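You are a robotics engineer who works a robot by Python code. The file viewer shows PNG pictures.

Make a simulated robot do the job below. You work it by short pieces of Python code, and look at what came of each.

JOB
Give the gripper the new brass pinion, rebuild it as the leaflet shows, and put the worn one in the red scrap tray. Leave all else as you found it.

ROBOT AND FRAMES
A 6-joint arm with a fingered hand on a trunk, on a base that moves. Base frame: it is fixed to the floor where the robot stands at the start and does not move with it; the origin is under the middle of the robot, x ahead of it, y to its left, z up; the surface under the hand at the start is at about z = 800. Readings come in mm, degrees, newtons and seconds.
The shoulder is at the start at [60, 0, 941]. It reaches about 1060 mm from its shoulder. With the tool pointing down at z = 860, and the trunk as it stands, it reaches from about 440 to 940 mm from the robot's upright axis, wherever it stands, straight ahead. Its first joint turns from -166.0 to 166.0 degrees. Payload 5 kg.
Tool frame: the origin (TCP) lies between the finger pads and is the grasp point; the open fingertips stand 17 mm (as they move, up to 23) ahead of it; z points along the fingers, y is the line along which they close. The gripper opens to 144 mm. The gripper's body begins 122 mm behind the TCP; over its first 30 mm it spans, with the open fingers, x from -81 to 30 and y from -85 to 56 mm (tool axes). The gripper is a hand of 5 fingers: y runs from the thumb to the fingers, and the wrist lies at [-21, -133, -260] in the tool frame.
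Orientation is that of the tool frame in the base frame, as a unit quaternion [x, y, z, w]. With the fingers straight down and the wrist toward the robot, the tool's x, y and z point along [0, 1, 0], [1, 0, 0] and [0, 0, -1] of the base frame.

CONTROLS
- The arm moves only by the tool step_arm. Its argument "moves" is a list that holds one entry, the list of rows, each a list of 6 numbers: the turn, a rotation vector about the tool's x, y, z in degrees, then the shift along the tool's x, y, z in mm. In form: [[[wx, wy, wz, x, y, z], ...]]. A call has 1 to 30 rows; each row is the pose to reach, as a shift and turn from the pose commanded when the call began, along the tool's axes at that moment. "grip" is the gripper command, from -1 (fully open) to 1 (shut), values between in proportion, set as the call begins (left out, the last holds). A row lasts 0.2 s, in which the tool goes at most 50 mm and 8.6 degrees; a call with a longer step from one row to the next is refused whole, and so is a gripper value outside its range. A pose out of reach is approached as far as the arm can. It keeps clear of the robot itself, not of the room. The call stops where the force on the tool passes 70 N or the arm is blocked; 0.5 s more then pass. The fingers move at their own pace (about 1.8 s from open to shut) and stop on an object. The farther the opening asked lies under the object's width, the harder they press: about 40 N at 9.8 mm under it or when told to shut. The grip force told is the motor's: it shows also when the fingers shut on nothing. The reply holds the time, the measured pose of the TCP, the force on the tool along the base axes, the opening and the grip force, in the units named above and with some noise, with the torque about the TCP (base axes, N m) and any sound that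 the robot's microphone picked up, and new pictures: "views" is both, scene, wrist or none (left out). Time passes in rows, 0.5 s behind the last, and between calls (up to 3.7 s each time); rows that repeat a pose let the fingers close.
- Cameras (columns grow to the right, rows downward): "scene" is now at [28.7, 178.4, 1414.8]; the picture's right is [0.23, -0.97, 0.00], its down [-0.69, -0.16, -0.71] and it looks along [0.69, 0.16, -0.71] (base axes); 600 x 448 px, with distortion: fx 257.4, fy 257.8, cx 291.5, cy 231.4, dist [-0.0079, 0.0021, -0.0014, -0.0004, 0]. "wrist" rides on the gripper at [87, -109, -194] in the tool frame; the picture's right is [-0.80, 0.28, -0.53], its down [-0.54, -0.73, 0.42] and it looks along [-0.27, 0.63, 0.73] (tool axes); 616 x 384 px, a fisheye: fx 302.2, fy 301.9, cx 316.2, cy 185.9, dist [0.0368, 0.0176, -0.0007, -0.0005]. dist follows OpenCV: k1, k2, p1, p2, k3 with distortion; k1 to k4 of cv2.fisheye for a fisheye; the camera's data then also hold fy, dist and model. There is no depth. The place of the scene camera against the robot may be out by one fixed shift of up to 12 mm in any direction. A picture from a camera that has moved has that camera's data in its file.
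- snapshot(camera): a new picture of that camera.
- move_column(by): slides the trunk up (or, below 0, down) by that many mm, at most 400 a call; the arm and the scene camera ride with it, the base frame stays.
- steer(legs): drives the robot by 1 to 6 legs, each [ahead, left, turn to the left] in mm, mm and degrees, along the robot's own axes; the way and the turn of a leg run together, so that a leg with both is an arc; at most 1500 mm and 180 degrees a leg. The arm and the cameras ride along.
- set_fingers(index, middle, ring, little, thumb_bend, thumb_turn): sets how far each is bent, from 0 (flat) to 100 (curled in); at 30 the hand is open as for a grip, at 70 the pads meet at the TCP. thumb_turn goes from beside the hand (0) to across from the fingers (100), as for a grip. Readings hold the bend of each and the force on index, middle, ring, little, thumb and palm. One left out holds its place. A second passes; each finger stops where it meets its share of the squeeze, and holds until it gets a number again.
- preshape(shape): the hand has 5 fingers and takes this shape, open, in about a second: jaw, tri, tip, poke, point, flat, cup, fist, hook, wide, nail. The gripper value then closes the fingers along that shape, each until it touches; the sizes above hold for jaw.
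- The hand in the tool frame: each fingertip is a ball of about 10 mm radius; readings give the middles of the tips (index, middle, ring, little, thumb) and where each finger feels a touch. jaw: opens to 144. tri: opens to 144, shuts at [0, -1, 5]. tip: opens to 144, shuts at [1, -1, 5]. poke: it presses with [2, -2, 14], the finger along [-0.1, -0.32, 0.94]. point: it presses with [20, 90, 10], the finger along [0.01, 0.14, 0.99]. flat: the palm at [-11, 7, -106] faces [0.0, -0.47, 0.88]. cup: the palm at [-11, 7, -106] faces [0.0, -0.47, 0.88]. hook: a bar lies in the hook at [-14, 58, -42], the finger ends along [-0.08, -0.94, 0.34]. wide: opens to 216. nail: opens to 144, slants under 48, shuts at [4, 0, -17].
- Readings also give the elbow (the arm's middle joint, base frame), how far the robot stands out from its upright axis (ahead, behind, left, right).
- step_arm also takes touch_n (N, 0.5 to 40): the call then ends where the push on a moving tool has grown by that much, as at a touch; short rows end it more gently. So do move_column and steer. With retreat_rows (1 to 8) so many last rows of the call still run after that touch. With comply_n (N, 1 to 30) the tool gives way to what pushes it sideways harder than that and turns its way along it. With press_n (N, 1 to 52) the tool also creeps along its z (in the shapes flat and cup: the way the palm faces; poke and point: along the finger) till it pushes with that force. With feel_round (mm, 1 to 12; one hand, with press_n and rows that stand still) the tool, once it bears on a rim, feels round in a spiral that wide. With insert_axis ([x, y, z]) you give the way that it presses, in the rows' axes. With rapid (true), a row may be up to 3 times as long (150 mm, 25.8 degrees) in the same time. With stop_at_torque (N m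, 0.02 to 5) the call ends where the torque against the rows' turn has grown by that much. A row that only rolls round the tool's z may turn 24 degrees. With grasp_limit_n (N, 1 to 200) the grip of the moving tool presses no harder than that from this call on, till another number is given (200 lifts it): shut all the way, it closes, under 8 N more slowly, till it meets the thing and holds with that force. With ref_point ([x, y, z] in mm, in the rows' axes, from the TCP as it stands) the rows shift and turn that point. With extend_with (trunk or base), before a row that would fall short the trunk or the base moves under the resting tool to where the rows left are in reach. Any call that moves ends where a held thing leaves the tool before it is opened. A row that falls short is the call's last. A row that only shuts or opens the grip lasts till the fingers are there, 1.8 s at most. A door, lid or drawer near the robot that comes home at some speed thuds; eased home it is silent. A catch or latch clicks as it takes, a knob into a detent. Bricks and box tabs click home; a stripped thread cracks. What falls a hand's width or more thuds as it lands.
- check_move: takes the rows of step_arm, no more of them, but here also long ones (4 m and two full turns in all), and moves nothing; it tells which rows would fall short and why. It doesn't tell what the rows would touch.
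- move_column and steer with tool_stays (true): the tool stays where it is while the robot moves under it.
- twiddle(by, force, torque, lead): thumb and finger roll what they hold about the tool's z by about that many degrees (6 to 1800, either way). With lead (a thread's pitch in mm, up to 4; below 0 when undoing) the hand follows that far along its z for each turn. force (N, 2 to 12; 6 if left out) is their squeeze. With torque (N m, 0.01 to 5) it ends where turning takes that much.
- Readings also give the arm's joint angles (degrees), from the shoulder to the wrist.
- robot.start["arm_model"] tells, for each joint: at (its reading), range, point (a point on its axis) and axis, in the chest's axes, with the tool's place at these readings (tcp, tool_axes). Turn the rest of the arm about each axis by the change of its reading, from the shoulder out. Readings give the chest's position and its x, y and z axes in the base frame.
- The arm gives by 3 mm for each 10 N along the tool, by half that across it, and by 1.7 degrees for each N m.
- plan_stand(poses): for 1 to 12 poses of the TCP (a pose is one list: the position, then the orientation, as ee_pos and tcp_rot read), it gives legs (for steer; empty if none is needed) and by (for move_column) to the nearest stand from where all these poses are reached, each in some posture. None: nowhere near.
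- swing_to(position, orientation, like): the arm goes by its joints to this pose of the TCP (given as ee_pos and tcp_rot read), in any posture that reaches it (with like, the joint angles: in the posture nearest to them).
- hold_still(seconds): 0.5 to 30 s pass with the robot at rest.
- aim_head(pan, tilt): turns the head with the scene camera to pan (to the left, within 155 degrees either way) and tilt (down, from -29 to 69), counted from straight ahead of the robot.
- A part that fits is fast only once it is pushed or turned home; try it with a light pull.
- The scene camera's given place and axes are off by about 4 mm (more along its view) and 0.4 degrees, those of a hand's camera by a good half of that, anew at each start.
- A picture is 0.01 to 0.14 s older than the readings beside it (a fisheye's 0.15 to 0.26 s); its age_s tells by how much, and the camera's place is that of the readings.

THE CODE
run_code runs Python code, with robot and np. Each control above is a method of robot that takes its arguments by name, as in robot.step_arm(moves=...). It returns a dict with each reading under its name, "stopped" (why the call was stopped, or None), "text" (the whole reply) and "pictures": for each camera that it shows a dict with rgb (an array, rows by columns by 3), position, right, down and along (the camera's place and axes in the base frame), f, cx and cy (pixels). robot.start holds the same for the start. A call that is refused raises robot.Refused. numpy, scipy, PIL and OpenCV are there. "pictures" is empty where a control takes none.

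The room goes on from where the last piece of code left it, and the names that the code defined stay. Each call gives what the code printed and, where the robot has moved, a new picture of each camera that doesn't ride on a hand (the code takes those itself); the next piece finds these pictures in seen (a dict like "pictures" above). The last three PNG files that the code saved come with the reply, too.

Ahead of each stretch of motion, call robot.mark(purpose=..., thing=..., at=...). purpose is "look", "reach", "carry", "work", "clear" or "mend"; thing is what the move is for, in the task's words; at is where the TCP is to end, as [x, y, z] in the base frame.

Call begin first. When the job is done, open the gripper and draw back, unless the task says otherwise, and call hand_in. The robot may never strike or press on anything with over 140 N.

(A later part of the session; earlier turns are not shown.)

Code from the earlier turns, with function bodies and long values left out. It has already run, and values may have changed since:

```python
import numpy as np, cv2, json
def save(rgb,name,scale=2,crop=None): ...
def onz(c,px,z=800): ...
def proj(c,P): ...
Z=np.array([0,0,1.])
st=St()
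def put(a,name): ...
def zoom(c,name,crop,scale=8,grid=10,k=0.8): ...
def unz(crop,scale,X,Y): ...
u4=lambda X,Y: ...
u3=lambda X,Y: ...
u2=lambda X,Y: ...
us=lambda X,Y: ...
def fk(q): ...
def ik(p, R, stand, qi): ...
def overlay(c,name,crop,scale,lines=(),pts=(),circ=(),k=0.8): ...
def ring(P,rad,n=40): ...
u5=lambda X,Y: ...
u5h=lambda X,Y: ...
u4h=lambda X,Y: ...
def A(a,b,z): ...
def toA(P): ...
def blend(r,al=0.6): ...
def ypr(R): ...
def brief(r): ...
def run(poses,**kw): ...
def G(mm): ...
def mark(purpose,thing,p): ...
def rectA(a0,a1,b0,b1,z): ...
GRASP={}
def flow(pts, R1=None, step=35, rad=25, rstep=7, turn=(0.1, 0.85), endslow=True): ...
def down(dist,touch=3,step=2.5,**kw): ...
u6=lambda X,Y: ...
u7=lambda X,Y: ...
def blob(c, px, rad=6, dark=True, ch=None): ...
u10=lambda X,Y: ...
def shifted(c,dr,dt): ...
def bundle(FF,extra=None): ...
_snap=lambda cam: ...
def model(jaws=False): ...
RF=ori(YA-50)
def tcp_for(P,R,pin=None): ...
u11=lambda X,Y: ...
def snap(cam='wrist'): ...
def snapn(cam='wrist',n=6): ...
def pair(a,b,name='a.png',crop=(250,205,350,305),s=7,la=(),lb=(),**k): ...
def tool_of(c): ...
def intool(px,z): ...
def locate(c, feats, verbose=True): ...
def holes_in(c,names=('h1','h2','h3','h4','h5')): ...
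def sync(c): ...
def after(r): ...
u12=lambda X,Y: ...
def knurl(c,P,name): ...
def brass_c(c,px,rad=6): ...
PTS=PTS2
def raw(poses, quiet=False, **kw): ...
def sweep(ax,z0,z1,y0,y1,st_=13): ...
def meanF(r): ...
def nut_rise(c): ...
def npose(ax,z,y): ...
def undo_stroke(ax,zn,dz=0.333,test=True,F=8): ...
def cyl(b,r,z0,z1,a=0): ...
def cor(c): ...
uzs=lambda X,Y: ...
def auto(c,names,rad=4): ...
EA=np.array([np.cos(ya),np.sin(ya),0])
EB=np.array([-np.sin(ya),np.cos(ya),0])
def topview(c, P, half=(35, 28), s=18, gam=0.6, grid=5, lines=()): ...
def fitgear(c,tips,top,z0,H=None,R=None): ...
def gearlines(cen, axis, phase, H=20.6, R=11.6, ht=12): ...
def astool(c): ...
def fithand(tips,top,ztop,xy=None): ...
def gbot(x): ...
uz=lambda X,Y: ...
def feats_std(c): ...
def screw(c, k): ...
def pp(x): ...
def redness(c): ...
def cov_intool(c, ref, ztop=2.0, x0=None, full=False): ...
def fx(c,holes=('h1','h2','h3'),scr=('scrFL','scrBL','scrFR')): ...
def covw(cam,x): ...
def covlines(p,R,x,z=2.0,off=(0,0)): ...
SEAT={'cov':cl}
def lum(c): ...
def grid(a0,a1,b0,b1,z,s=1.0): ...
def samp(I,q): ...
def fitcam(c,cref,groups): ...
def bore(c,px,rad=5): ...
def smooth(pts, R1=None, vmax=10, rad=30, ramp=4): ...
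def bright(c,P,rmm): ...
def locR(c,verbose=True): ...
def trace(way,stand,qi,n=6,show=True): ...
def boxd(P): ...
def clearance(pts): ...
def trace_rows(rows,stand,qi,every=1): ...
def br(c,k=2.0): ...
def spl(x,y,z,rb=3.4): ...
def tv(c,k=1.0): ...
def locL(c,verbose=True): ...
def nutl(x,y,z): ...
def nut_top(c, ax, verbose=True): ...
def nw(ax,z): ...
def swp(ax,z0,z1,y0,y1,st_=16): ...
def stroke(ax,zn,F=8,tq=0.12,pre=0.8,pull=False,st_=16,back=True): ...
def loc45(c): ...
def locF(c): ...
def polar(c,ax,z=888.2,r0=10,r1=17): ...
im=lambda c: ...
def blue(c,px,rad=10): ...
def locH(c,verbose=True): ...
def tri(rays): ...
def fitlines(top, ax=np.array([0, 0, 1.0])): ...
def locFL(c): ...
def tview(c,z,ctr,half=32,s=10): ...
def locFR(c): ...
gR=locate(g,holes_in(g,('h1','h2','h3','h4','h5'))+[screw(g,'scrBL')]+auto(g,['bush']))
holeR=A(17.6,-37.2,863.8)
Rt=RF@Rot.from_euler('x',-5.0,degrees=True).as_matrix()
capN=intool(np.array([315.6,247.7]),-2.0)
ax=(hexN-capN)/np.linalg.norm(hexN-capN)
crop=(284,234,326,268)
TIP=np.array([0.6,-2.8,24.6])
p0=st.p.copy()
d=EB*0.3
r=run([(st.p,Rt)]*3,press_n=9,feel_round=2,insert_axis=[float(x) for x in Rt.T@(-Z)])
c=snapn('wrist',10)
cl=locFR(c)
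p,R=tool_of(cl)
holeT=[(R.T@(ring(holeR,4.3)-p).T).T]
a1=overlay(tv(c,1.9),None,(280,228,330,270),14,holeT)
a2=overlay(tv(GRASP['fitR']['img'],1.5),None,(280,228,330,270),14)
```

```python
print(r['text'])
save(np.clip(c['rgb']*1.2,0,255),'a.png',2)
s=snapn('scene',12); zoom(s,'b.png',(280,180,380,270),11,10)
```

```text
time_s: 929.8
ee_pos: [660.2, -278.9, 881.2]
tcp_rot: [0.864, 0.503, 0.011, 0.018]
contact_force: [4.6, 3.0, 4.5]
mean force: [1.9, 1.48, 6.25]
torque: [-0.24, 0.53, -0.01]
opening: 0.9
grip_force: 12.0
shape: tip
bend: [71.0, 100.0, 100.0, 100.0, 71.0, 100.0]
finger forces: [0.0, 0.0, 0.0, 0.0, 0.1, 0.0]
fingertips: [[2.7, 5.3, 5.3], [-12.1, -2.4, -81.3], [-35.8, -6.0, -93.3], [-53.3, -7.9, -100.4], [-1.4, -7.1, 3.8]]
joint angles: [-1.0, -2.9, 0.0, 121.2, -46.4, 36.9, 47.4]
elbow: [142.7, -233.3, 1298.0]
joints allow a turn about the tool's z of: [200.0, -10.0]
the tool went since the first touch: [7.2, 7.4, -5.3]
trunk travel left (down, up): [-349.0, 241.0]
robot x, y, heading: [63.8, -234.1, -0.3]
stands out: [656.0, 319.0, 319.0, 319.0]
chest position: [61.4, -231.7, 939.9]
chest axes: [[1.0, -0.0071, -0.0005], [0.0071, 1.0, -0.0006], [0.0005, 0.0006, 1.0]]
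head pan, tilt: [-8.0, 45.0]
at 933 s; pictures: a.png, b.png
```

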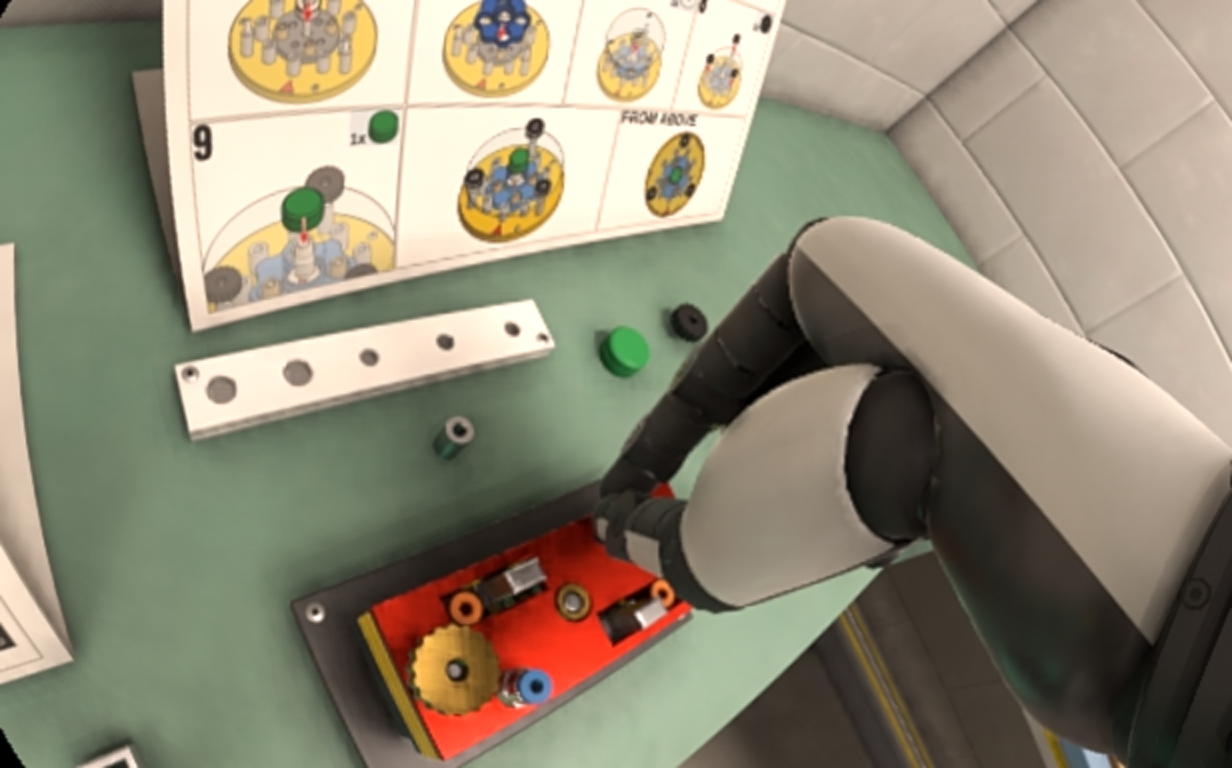

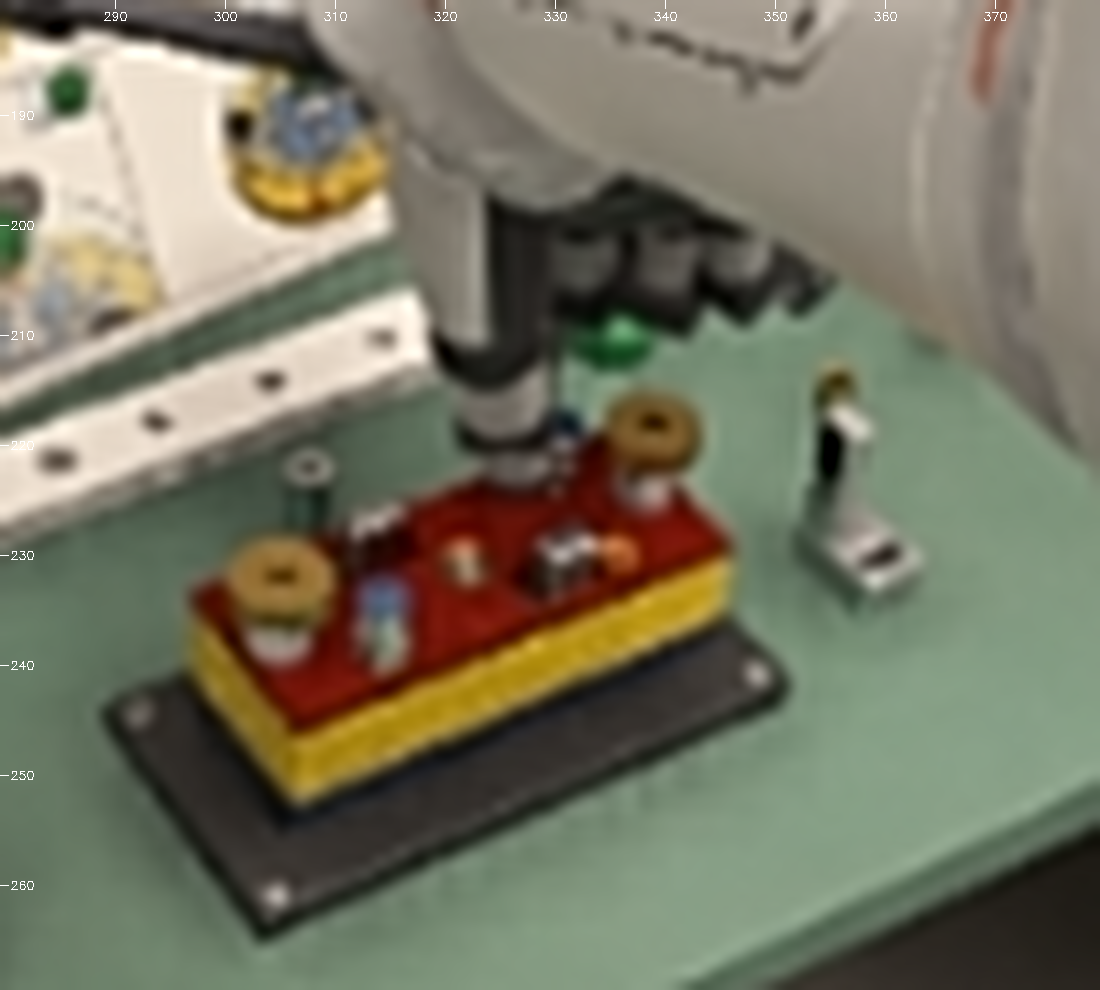

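```python
s=snapn('scene',24)
for k,P in (('fitL',A(-16.3,38.5,884)),('nutL',A(0,59.8,888.2)),('nutR',A(0,-59.8,888.2)),('fitR top',A(17.8,-37,884)),('fitR base',A(17.8,-37,864)),('pin',PTS['pin']),('scrFR',PTS['scrFR']),('scrFL',PTS['scrFL'])): print(k,proj(s,P)[0].round(1))
zoom(dict(s,rgb=np.clip(s['rgb']*1.25,0,255)),'a.png',(300,205,350,245),22,5)
```

```text
fitL [314.  234.9]
nutL [304.8 232.9]
nutR [338.4 219.2]
fitR top [328.7 219.2]
fitR base [328.1 224. ]
pin [321.3 232. ]
scrFR [347.8 241.4]
scrFL [304.  261.4]
at 933 s; pictures: a.png
```

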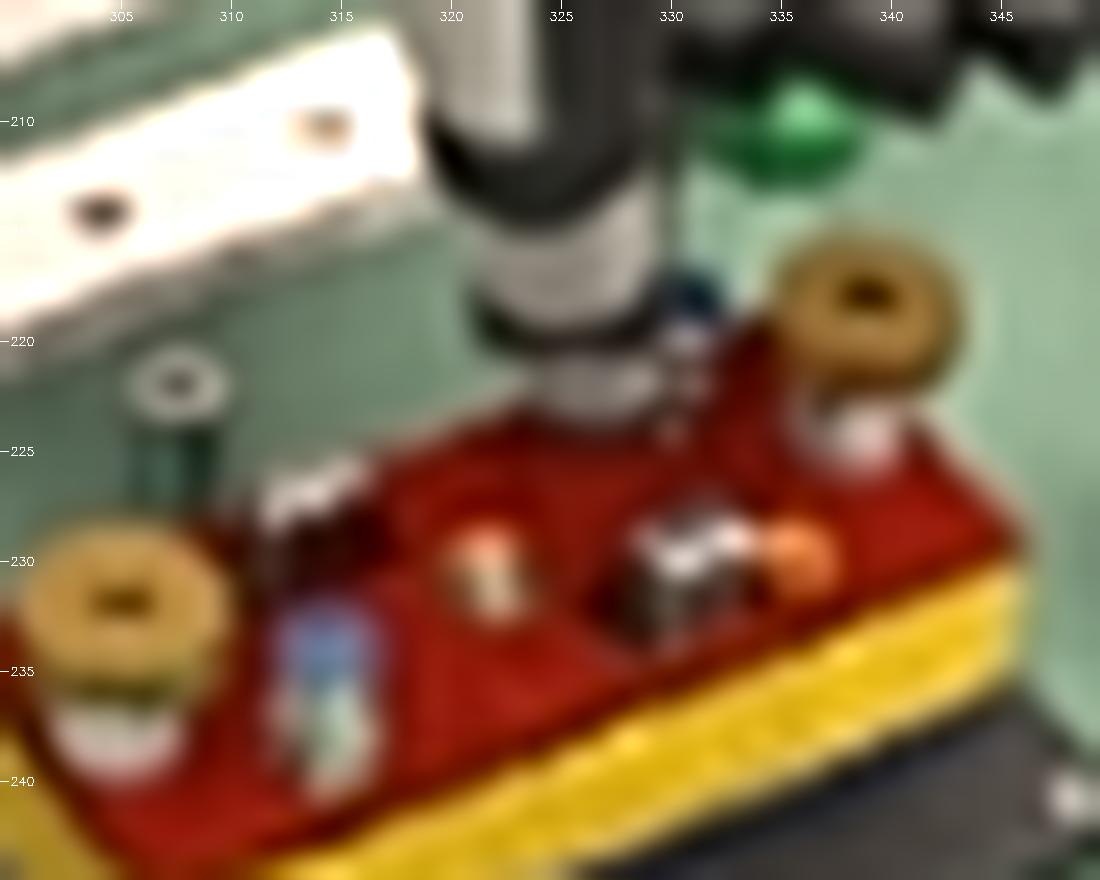

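```python
st.p,st.R=tool_of(cl); p0=st.p.copy()
mark('mend','blue-top fitting',A(17.5,-38.2,885))
r=raw([(p0+Z*2.5,st.R),(p0+Z*4.5,st.R),(p0+Z*6,st.R),(p0+Z*6,st.R)],grip=G(25),grasp_limit_n=200)
c=snapn('wrist',12); cl=locFR(c); print(ypr(tool_of(cl)[1]))
b,rr=blue(c,proj(cl,A(17.8,-37,885))[0]); print(b.round(1),round(rr,2),[toA(onz(cl,b,z)).round(1).tolist() for z in (884,885,886)])
overlay(dict(cl,rgb=np.clip(cl['rgb']*1.5,0,255)),'a.png',(275,220,350,285),14,[ring(holeR,4.5),ring(A(17.7,-37.2,884.5),5.3)])
```

```text
t 933.9 A [ 22.8 -33.6 883. ] ypr [-29.49, -0.19, -2.14] F [0.0, 0.6, -0.2] T [-0.01, 0.0, 0.02] open 25.4 gf 0.0 ff [0.1, 0.0, 0.0, 0.0, 0.1, 0.0] tips [ 0.9 23.1  4.9] [ -0.7 -24.9   5.2] stopped None
locate [0.01, 0.0, -0.0, 0.07, -1.03, 0.38] res [[-0.2, 0.0], [-0.2, 0.1], [0.0, 0.1], [0.2, 0.0], [-0.1, 0.1], [-0.2, -0.3], [0.3, 0.2], [0.1, -0.3]] tcp moves [ 1.1 -0.1  0.3] tcp A [ 23.9 -34.8 882.7]
[-29.4  -0.1  -2.1]
[322.8 254.4] 6.02 [[17.2, -38.5, 884.0], [17.2, -37.7, 885.0], [17.2, -36.9, 886.0]]
at 934 s; pictures: scene, a.png
```

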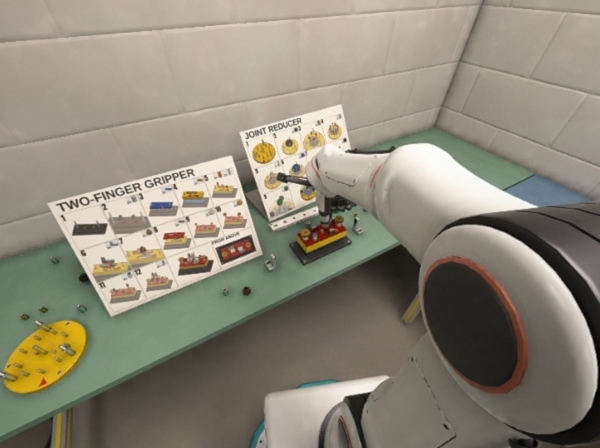

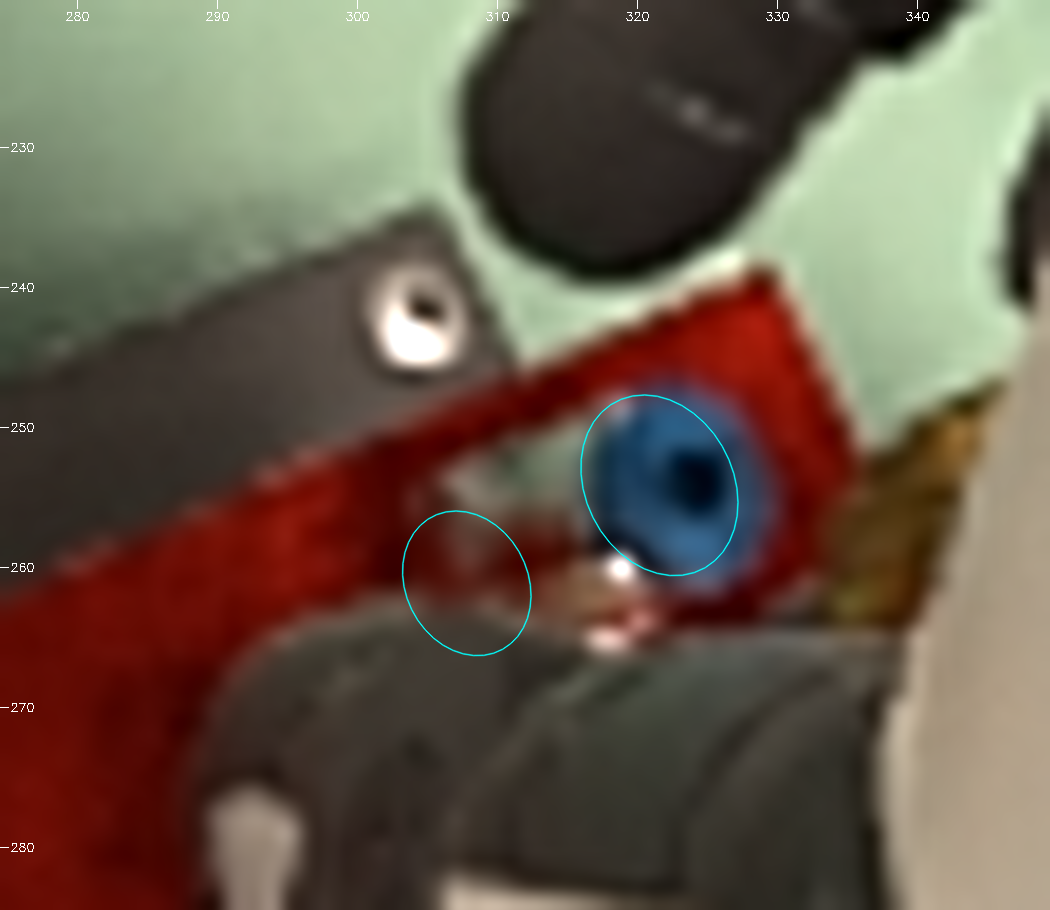

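```python
st.p,st.R=tool_of(cl); p0=st.p.copy()
tgt=A(17.6,-38.6,885.2)
mark('reach','blue-top fitting',tgt)
way=smooth([tgt],RF,vmax=3,ramp=1)
r=raw(way+[way[-1]])
c=snapn('wrist',12); cl=locFR(c); p,R=tool_of(cl); print(ypr(R))
b,rr=blue(c,proj(cl,A(17.8,-37,885))[0]); print(b.round(1),round(rr,2),[toA(onz(cl,b,z)).round(1).tolist() for z in (884,885,886)],'in tool',(R.T@(onz(cl,b,885)-p)).round(1))
overlay(dict(cl,rgb=np.clip(cl['rgb']*1.5,0,255)),'a.png',(275,220,350,285),14,[ring(holeR,4.5),ring(A(17.7,-37.2,884.5),5.3)])
```

```text
t 935.1 A [ 16.9 -37.2 886.1] ypr [-29.49, 0.35, -0.07] F [-0.1, 0.0, -0.4] T [0.01, -0.04, -0.01] open 25.2 gf 0.1 ff [0.1, 0.1, 0.0, 0.0, 0.0, 0.0] tips [ 0.9 23.1  4.9] [ -0.7 -24.9   5.2] stopped None
locate [0.06, -0.06, 0.01, -1.11, -1.15, 0.77] res [[0.0, 0.0], [-0.1, 0.2], [-0.1, 0.1], [0.0, 0.1], [0.0, 0.0], [-0.1, -0.3], [0.2, -0.0], [-0.0, -0.2]] tcp moves [ 1.8  0.9 -0.7] tcp A [ 18.1 -37.1 885.9]
[-29.4   0.2  -0.1]
[315.6 250.1] 6.44 [[16.9, -38.8, 884.0], [16.9, -38.1, 885.0], [16.9, -37.3, 886.0]] in tool [-1.5 -0.1  0.9]
at 935 s; pictures: scene, a.png
```

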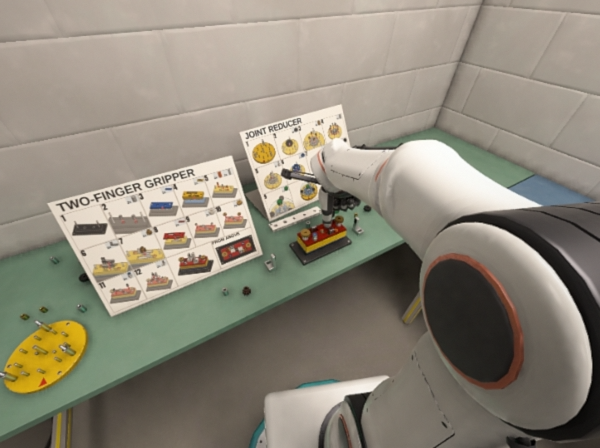

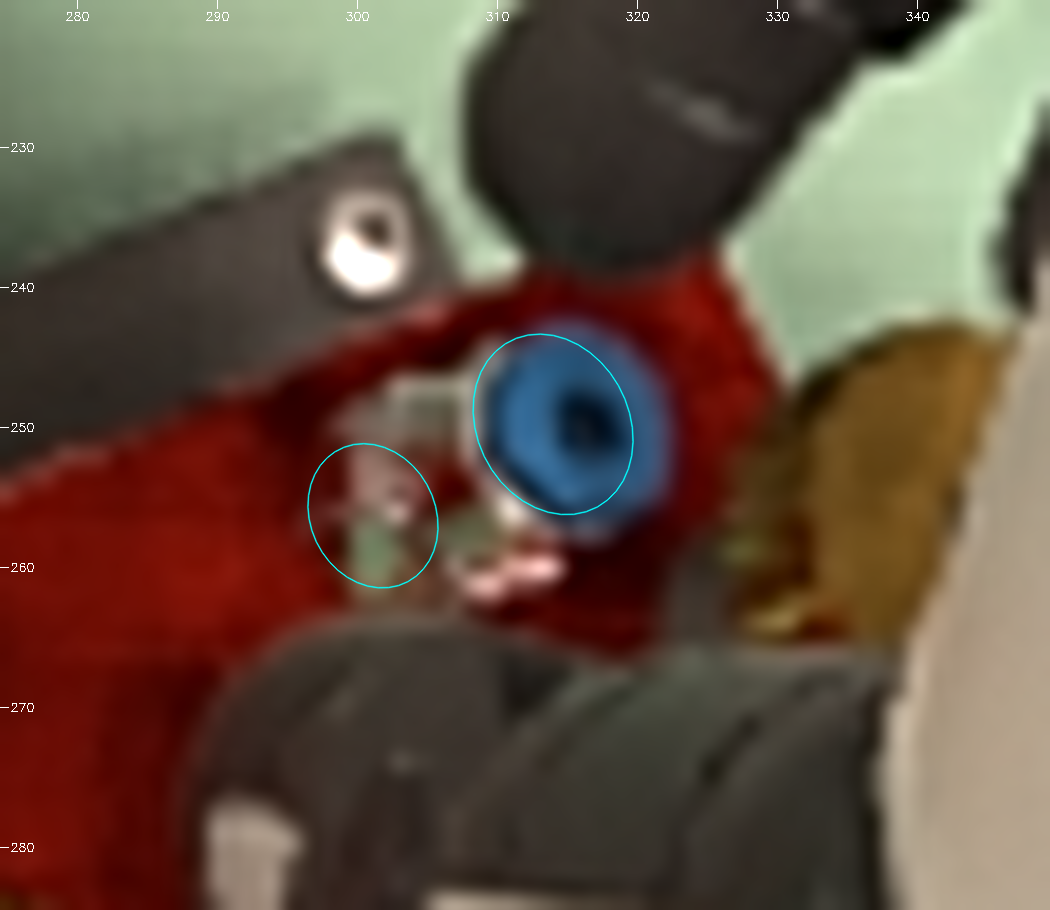

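```python
st.p=tool_of(cl)[0]; st.R=RF; p1=st.p-EA*0.7-EB*1.3-Z*0.6
r=raw([(p1,RF)]*2,quiet=True)
c=snapn('wrist',8); cl=locFR(c); p,R=tool_of(cl)
b,rr=blue(c,proj(cl,A(17.8,-37,885))[0]); e=R.T@(onz(cl,b,885.3)-p); print(b.round(1),'in tool',e.round(1))
if abs(e[0]-0.8)<1.3:
    st.p=p; r=raw([(p,RF)],grip=1,grasp_limit_n=12)
    c=snapn('wrist',8); cl=locFR(c); p,R=tool_of(cl)
    b,rr=blue(c,proj(cl,A(17.8,-37,885))[0]); print(b.round(1),[toA(onz(cl,b,z)).round(1).tolist() for z in (884,885,886)])
overlay(dict(cl,rgb=np.clip(cl['rgb']*1.5,0,255)),'a.png',(275,220,350,285),14,[ring(holeR,4.5),ring(A(17.7,-37.2,884.5),5.3)])
```

```text
locate [-0.01, -0.1, -0.01, -0.69, -0.85, -0.12] res [[-0.2, -0.0], [-0.1, 0.2], [-0.2, -0.0], [0.2, 0.2], [0.0, 0.1], [-0.3, -0.1], [0.2, -0.0], [0.1, -0.4]] tcp moves [ 0.8  1.1 -0.1] tcp A [ 17.8 -38.4 885.1]
[314.7 249.8] in tool [-0.1 -0.9 -0.2]
t 937.2 A [ 16.  -39.8 885.7] ypr [-29.49, 0.2, -0.12] F [-0.1, 0.2, -0.5] T [-0.03, -0.03, -0.02] open 4.9 gf 12.0 ff [11.6, 0.0, 0.0, 0.0, 10.8, 0.0] tips [ 0.9 12.5  5.8] [ -0.9 -15.4   3.2] stopped None
    ['mean force: [0.05, 0.07, 0.25]', 'touch: [[2.4, 6.4, 6.1], -, -, -, [0.2, -6.1, 4.9]]']
locate [-0.0, -0.08, -0.01, -0.58, -1.03, 0.37] res [[-0.0, -0.0], [-0.2, 0.2], [-0.1, -0.0], [-0.1, 0.1], [0.1, 0.1], [-0.2, -0.3], [0.2, 0.2], [0.2, -0.4]] tcp moves [ 1.2  0.7 -0.3] tcp A [ 17.9 -39.2 884.8]
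[314.6 247.6] [[18.9, -40.3, 884.0], [18.8, -39.5, 885.0], [18.8, -38.8, 886.0]]
at 937 s; pictures: scene, a.png
```

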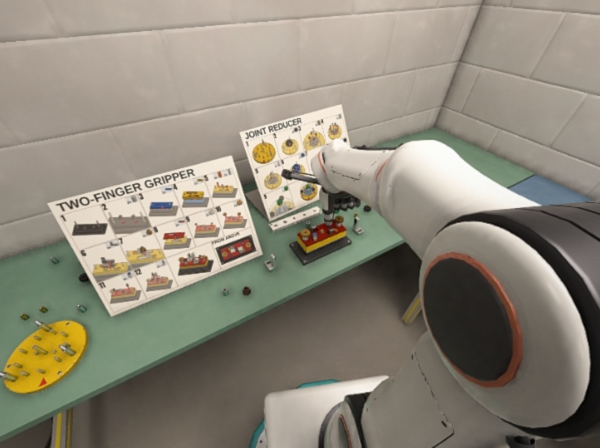

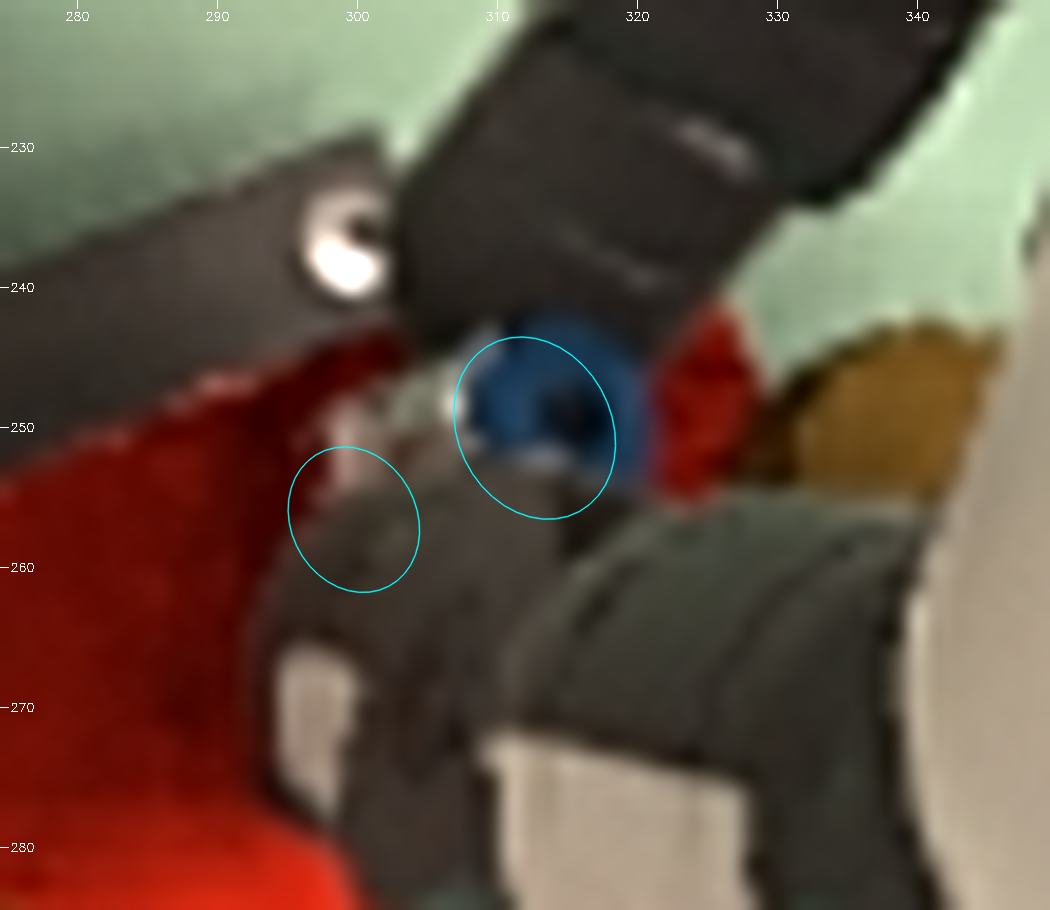

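```python
st.p=tool_of(cl)[0]; st.R=RF; p0=st.p.copy(); d=-EA*0.6+EB*1.0
mark('work','blue-top fitting',p0+d-Z*2)
r=raw([(p0+d-Z*z,RF) for z in (0.5,1.2,1.9,2.6,3.3,4.0,4.6,5.2)],touch_n=10)
c=snapn('wrist',6); cl=locFR(c); p,R=tool_of(cl)
b,rr=blue(c,proj(cl,A(17.8,-37,885))[0]); print(b.round(1),[toA(onz(cl,b,z)).round(1).tolist() for z in (884,885,886)])
overlay(dict(cl,rgb=np.clip(cl['rgb']*1.5,0,255)),'a.png',(275,220,350,285),14,[ring(holeR,4.5),ring(A(17.7,-37.2,884.5),5.3)])
```

```text
t 939.0 A [ 16.  -38.4 882.7] ypr [-29.64, 0.14, -0.21] F [-0.6, -1.6, 8.2] T [-0.03, 0.02, 0.0] open 6.3 gf 11.5 ff [13.3, 0.1, 0.1, 0.1, 12.7, 0.1] tips [ 0.9 12.5  5.8] [ -0.9 -15.4   3.2] stopped None
    ['touch: [[1.1, 5.7, 5.6], -, -, -, [-0.9, -5.8, 5.8]]', 'heard: snap']
locate [0.03, -0.02, -0.01, 0.04, -0.96, 0.14] res [[-0.2, -0.1], [-0.1, 0.1], [-0.1, 0.1], [0.1, 0.3], [-0.0, -0.0], [-0.1, -0.3], [0.2, 0.0], [0.2, -0.1]] tcp moves [1.1 0.1 0.3] tcp A [ 17.9 -38.4 882.4]
[315.3 247.7] [[18.5, -38.1, 884.0], [18.5, -37.4, 885.0], [18.5, -36.7, 886.0]]
at 939 s; pictures: scene, a.png
```

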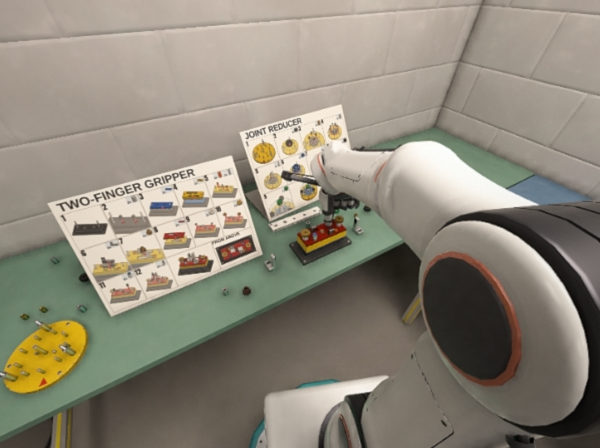

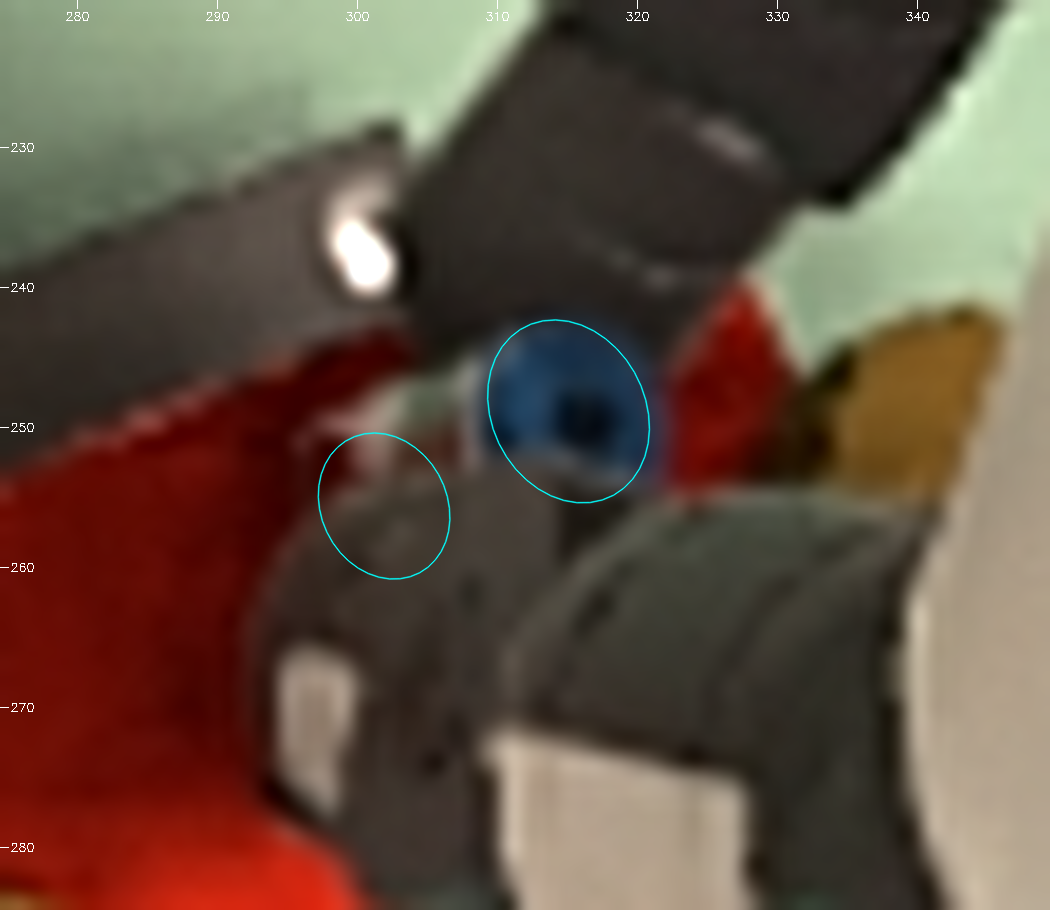

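```python
p0=st.p.copy()
r=raw([(p0+Z*z,RF) for z in (1.2,2.4,3.1,3.6,3.6,3.6,3.6)])
c=snapn('wrist',6); cl=locFR(c)
```

```text
t 940.5 A [ 16.1 -38.9 883.8] ypr [-29.64, 0.2, -0.12] F [1.7, -0.7, 1.7] T [-0.02, -0.03, 0.0] open 6.3 gf 11.6 ff [14.0, 0.0, 0.1, 0.0, 11.4, 0.0] tips [ 0.9 12.5  5.8] [  0.6 -13.7   3.8] stopped None
    ['mean force: [1.66, -1.37, 1.55]', 'touch: [[1.1, 5.9, 6.3], -, -, -, [1.5, -5.6, 3.8]]']
locate [0.01, 0.0, -0.04, 0.02, -0.77, 0.5] res [[-0.2, 0.0], [-0.1, 0.2], [-0.0, 0.0], [0.1, 0.2], [0.1, 0.1], [-0.1, -0.2], [0.1, -0.1], [0.1, -0.3]] tcp moves [ 0.9 -0.2  0. ] tcp A [ 17.5 -38.4 882.6]
at 941 s; pictures: scene
```

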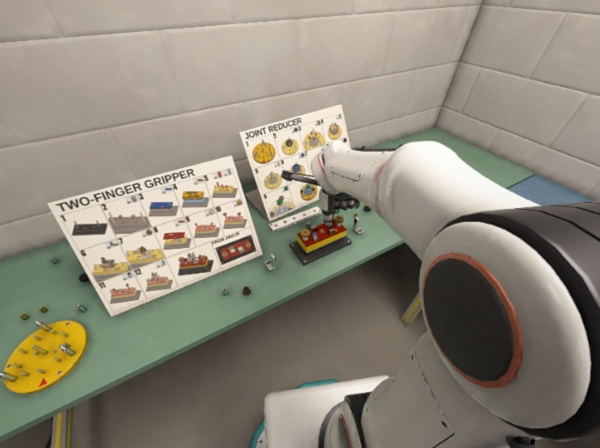

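```python
p0=st.p.copy()
r=raw([(p0+Z*z,RF) for z in (0.7,1.4,2.0,2.4,2.4,2.4,2.4)],touch_n=4.5)
c=snapn('wrist',6); cl=locFR(c)
```

```text
t 942.1 A [ 15.2 -38.6 883. ] ypr [-29.49, 0.2, -0.12] F [2.2, -2.4, 0.4] T [-0.05, -0.07, 0.01] open 6.2 gf 12.3 ff [13.4, 0.0, 0.1, 0.1, 9.6, 0.1] tips [ 1.4 12.9  5.9] [  0.3 -14.4   3.9] stopped None
    ['mean force: [2.88, -2.18, 0.03]', 'touch: [[0.5, 5.8, 6.8], -, -, -, [0.9, -4.5, 3.7]]']
locate [0.03, -0.01, -0.04, 0.31, -0.74, -0.02] res [[-0.2, 0.0], [-0.2, 0.1], [-0.1, -0.0], [0.1, 0.2], [0.1, 0.0], [-0.0, -0.4], [0.1, -0.0], [0.3, -0.1]] tcp moves [ 0.7 -0.1  0.5] tcp A [ 17.  -38.3 883.4]
at 942 s; pictures: scene
```

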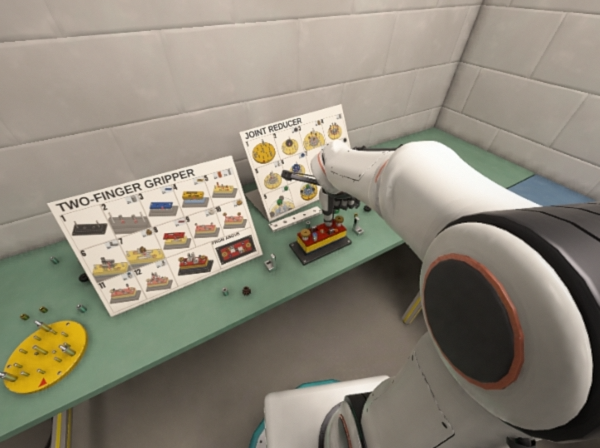

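```python
p0=st.p.copy()
r=raw([(p0+Z*z,RF) for z in (0.6,1.2,1.7,2.0,2.0,2.0,2.0)],touch_n=3)
c=snapn('wrist',6); cl=locFR(c)
b,rr=blue(c,proj(cl,A(17.8,-37,885))[0]); print(b.round(1),[toA(onz(cl,b,z)).round(1).tolist() for z in (884,885,886)])
```

```text
t 943.9 A [ 15.8 -38.4 886.9] ypr [-29.49, 0.35, -0.07] F [1.8, -0.5, -1.1] T [-0.02, 0.01, 0.01] open 6.2 gf 12.0 ff [12.2, 0.0, 0.0, 0.1, 10.7, 0.1] tips [ 2.7 12.9  6.3] [  0.3 -14.4   3.9] stopped None
    ['mean force: [0.64, -0.41, -0.35]', 'touch: [[1.2, 5.6, 5.6], -, -, -, [0.5, -5.6, 3.5]]', 'heard: pop']
locate [-0.0, -0.0, -0.11, 0.42, -0.63, 0.42] res [[-0.2, 0.1], [-0.2, 0.2], [-0.0, 0.0], [-0.1, 0.3], [0.1, 0.0], [-0.2, -0.3], [0.2, 0.0], [0.3, -0.4]] tcp moves [ 0.7 -0.6  0.2] tcp A [ 16.9 -38.7 887. ]
[314.2 246.4] [[18.9, -41.5, 884.0], [18.9, -40.8, 885.0], [18.9, -40.0, 886.0]]
at 944 s; pictures: scene
```

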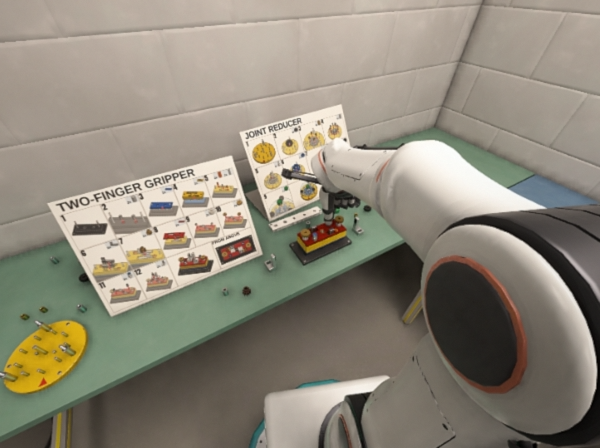

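```python
st.p=tool_of(cl)[0]; st.R=RF; p0=st.p.copy(); d=EA*0.6+EB*0.3
mark('work','blue-top fitting',A(17.7,-38.4,882.4))
r=raw([(p0+d-Z*z,RF) for z in (0.8,1.8,2.8,3.8,4.8,5.8,6.8,7.8,8.6,9.4)],touch_n=13)
c=snapn('wrist',6); cl=locFR(c); p,R=tool_of(cl)
b,rr=blue(c,proj(cl,A(17.8,-37,885))[0]); print(b.round(1),[toA(onz(cl,b,z)).round(1).tolist() for z in (884,885,886)])
overlay(dict(cl,rgb=np.clip(cl['rgb']*1.5,0,255)),'a.png',(275,220,350,285),14,[ring(holeR,4.5),ring(A(17.7,-37.2,884.5),5.3)])
```

```text
t 946.3 A [ 15.5 -38.3 881.3] ypr [-29.59, 0.24, -0.27] F [-0.6, -1.2, 7.8] T [0.0, -0.02, -0.02] open 5.5 gf 12.1 ff [12.5, 0.1, 0.1, 0.0, 12.7, 0.1] tips [ 2.7 12.9  6.3] [  0.5 -15.2   4. ] stopped None
    ['touch: [[1.0, 5.7, 5.5], -, -, -, [-0.1, -5.9, 5.0]]', 'heard: snap']
locate [-0.08, -0.04, -0.06, -0.64, 0.37, 0.39] res [[-0.3, 0.0], [-0.1, 0.2], [0.1, 0.1], [0.0, 0.3], [0.1, -0.0], [-0.0, -0.3], [0.1, -0.0], [-0.0, -0.2]] tcp moves [-0.4  0.4 -0.9] tcp A [ 17.9 -38.6 882.3]
[315.4 247.8] [[18.4, -38.3, 884.0], [18.4, -37.6, 885.0], [18.4, -36.9, 886.0]]
at 946 s; pictures: scene, a.png
```

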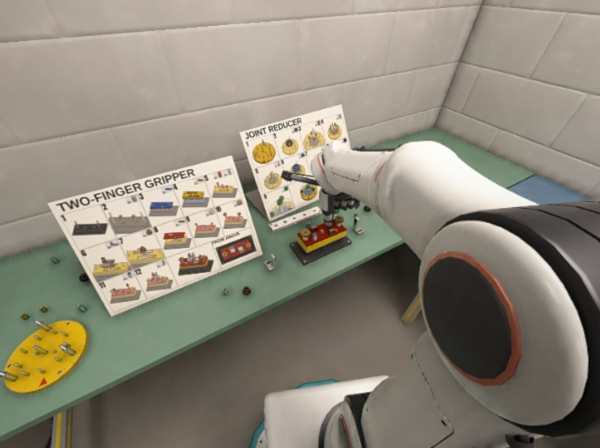

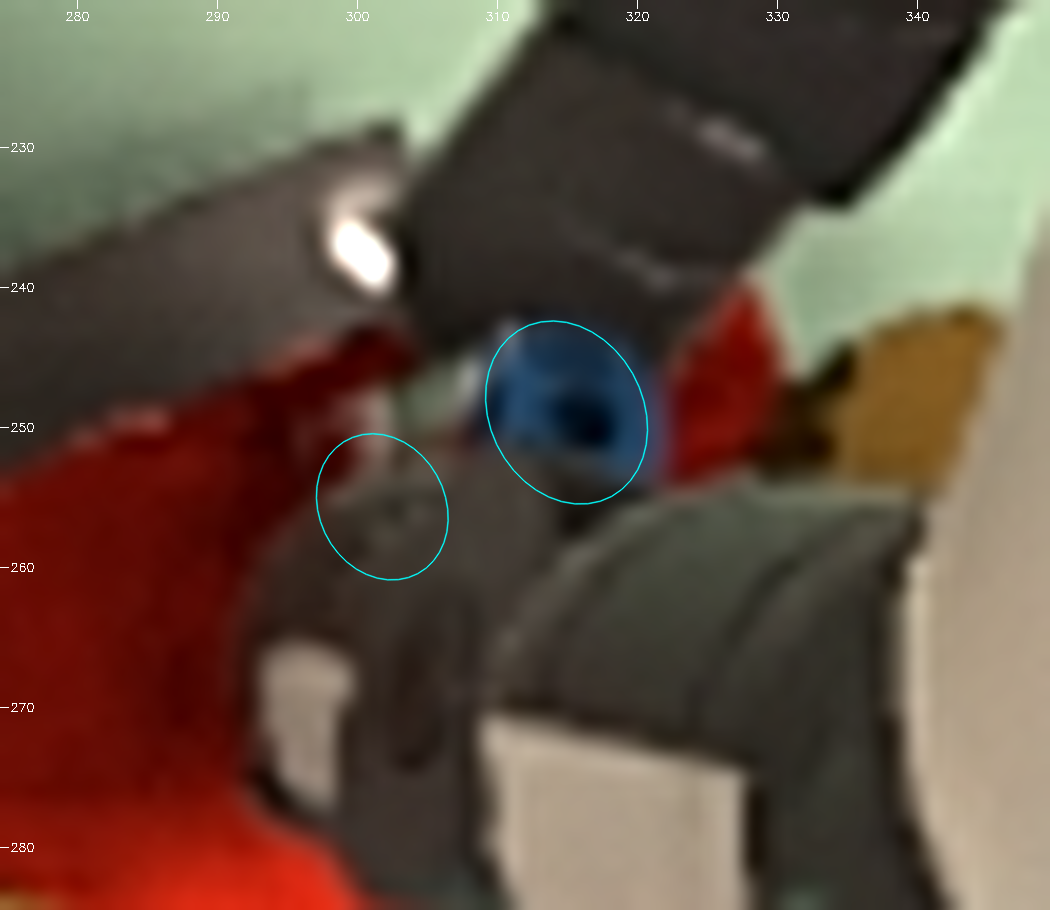

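```python
pz=st.p.copy(); print(toA(pz))
r=raw([(pz-Z*z,RF) for z in (1.0,2.0,2.0)],touch_n=6)
pz2=st.p.copy(); base=pz.copy(); base[2]=885.0
zs=np.linspace(pz2[2],885.4,6)[1:]
r=raw([(np.r_[pz[:2]+EA[:2]*0.5*(i+1)/5,z],RF) for i,z in enumerate(zs)]+[(np.r_[pz[:2]+EA[:2]*0.5,885.4],RF)]*3)
c=snapn('wrist',4); cl=locFR(c)
```

```text
[ 17.5 -38.4 877.6]
t 947.0 A [ 15.8 -38.4 881.1] ypr [-29.59, 0.24, -0.27] F [-2.3, -0.9, 9.7] T [0.01, 0.03, -0.02] open 5.6 gf 11.6 ff [11.7, 0.0, 0.0, 0.0, 14.3, 0.0] tips [ 2.7 12.9  6.3] [  0.5 -15.2   4. ] stopped None
    ['touch: [[1.1, 6.0, 5.9], -, -, -, [-0.4, -5.8, 5.3]]']
t 948.7 A [ 16.  -39.6 883.2] ypr [-29.59, 0.1, -0.06] F [3.0, -1.4, -3.6] T [0.01, -0.03, 0.03] open 5.3 gf 12.0 ff [12.5, 0.0, 0.1, 0.0, 9.7, 0.1] tips [ 0.6 13.3  5.3] [  0.4 -14.4   3.6] stopped None
    ['mean force: [2.03, -1.74, -2.67]', 'touch: [[1.0, 6.5, 6.4], -, -, -, [0.3, -6.7, 3.8]]']
locate [-0.06, -0.01, -0.05, -0.21, -0.11, 0.79] res [[-0.2, 0.0], [-0.0, 0.2], [-0.1, 0.1], [0.1, 0.2], [0.0, 0.1], [-0.1, -0.3], [0.2, -0.1], [0.1, -0.2]] tcp moves [ 0.2 -0.3 -0.7] tcp A [ 17.6 -38.1 883.4]
at 949 s; pictures: scene
```

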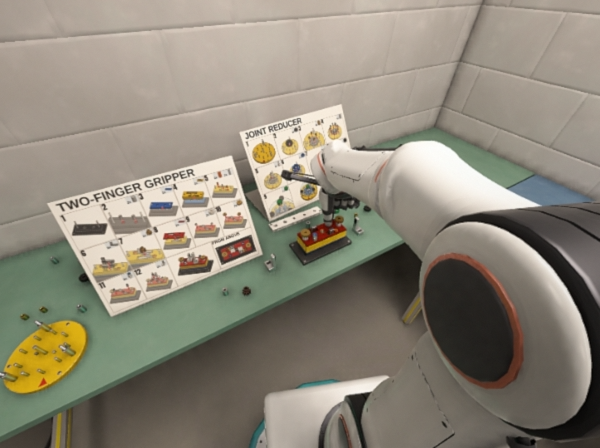

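```python
p0=st.p.copy()
mark('clear','blue-top fitting',p0+Z*28)
r=raw([(p0-Z*0.7,RF)]*2,grip=G(26),grasp_limit_n=200)
c=snapn('wrist',12); cl=locFR(c); SEAT['fitR']=dict(c=cl)
b,rr=blue(c,proj(cl,A(17.8,-37,885))[0]); print('now',b.round(1),round(rr,2),[toA(onz(cl,b,z)).round(1).tolist() for z in (883,884,885)])
b0,rr=blue(gR,(314,253)); print('old',[toA(onz(gR,b0,z)).round(1).tolist() for z in (883,884,885)])
put(np.vstack([np.hstack([tview(cc,884,(10,-35),28,11) for cc in (gR,cl)]),np.hstack([tview(cc,877,(0,12),28,11) for cc in (gR,cl)])]),'a.png')
```

```text
t 950.4 A [ 15.8 -37.2 884.8] ypr [-29.59, 0.26, -0.02] F [1.1, -0.1, -0.5] T [0.0, 0.0, 0.04] open 27.3 gf 0.1 ff [0.0, 0.1, 0.1, 0.0, 0.0, 0.1] tips [-0.4 22.7  6. ] [ -0.5 -23.7   3.8] stopped None
locate [0.05, -0.01, -0.09, 0.26, -0.94, 0.28] res [[-0.2, 0.1], [-0.2, 0.2], [-0.1, 0.1], [-0.0, 0.1], [0.2, 0.0], [-0.1, -0.4], [0.1, 0.1], [0.3, -0.3]] tcp moves [ 1.1 -0.3  0.4] tcp A [ 17.3 -37.5 884.8]
now [314.6 249.4] 6.66 [[16.9, -38.5, 883.0], [16.9, -37.7, 884.0], [16.9, -37.0, 885.0]]
old [[17.2, -38.1, 883.0], [17.2, -37.4, 884.0], [17.2, -36.6, 885.0]]
at 950 s; pictures: scene, a.png
```

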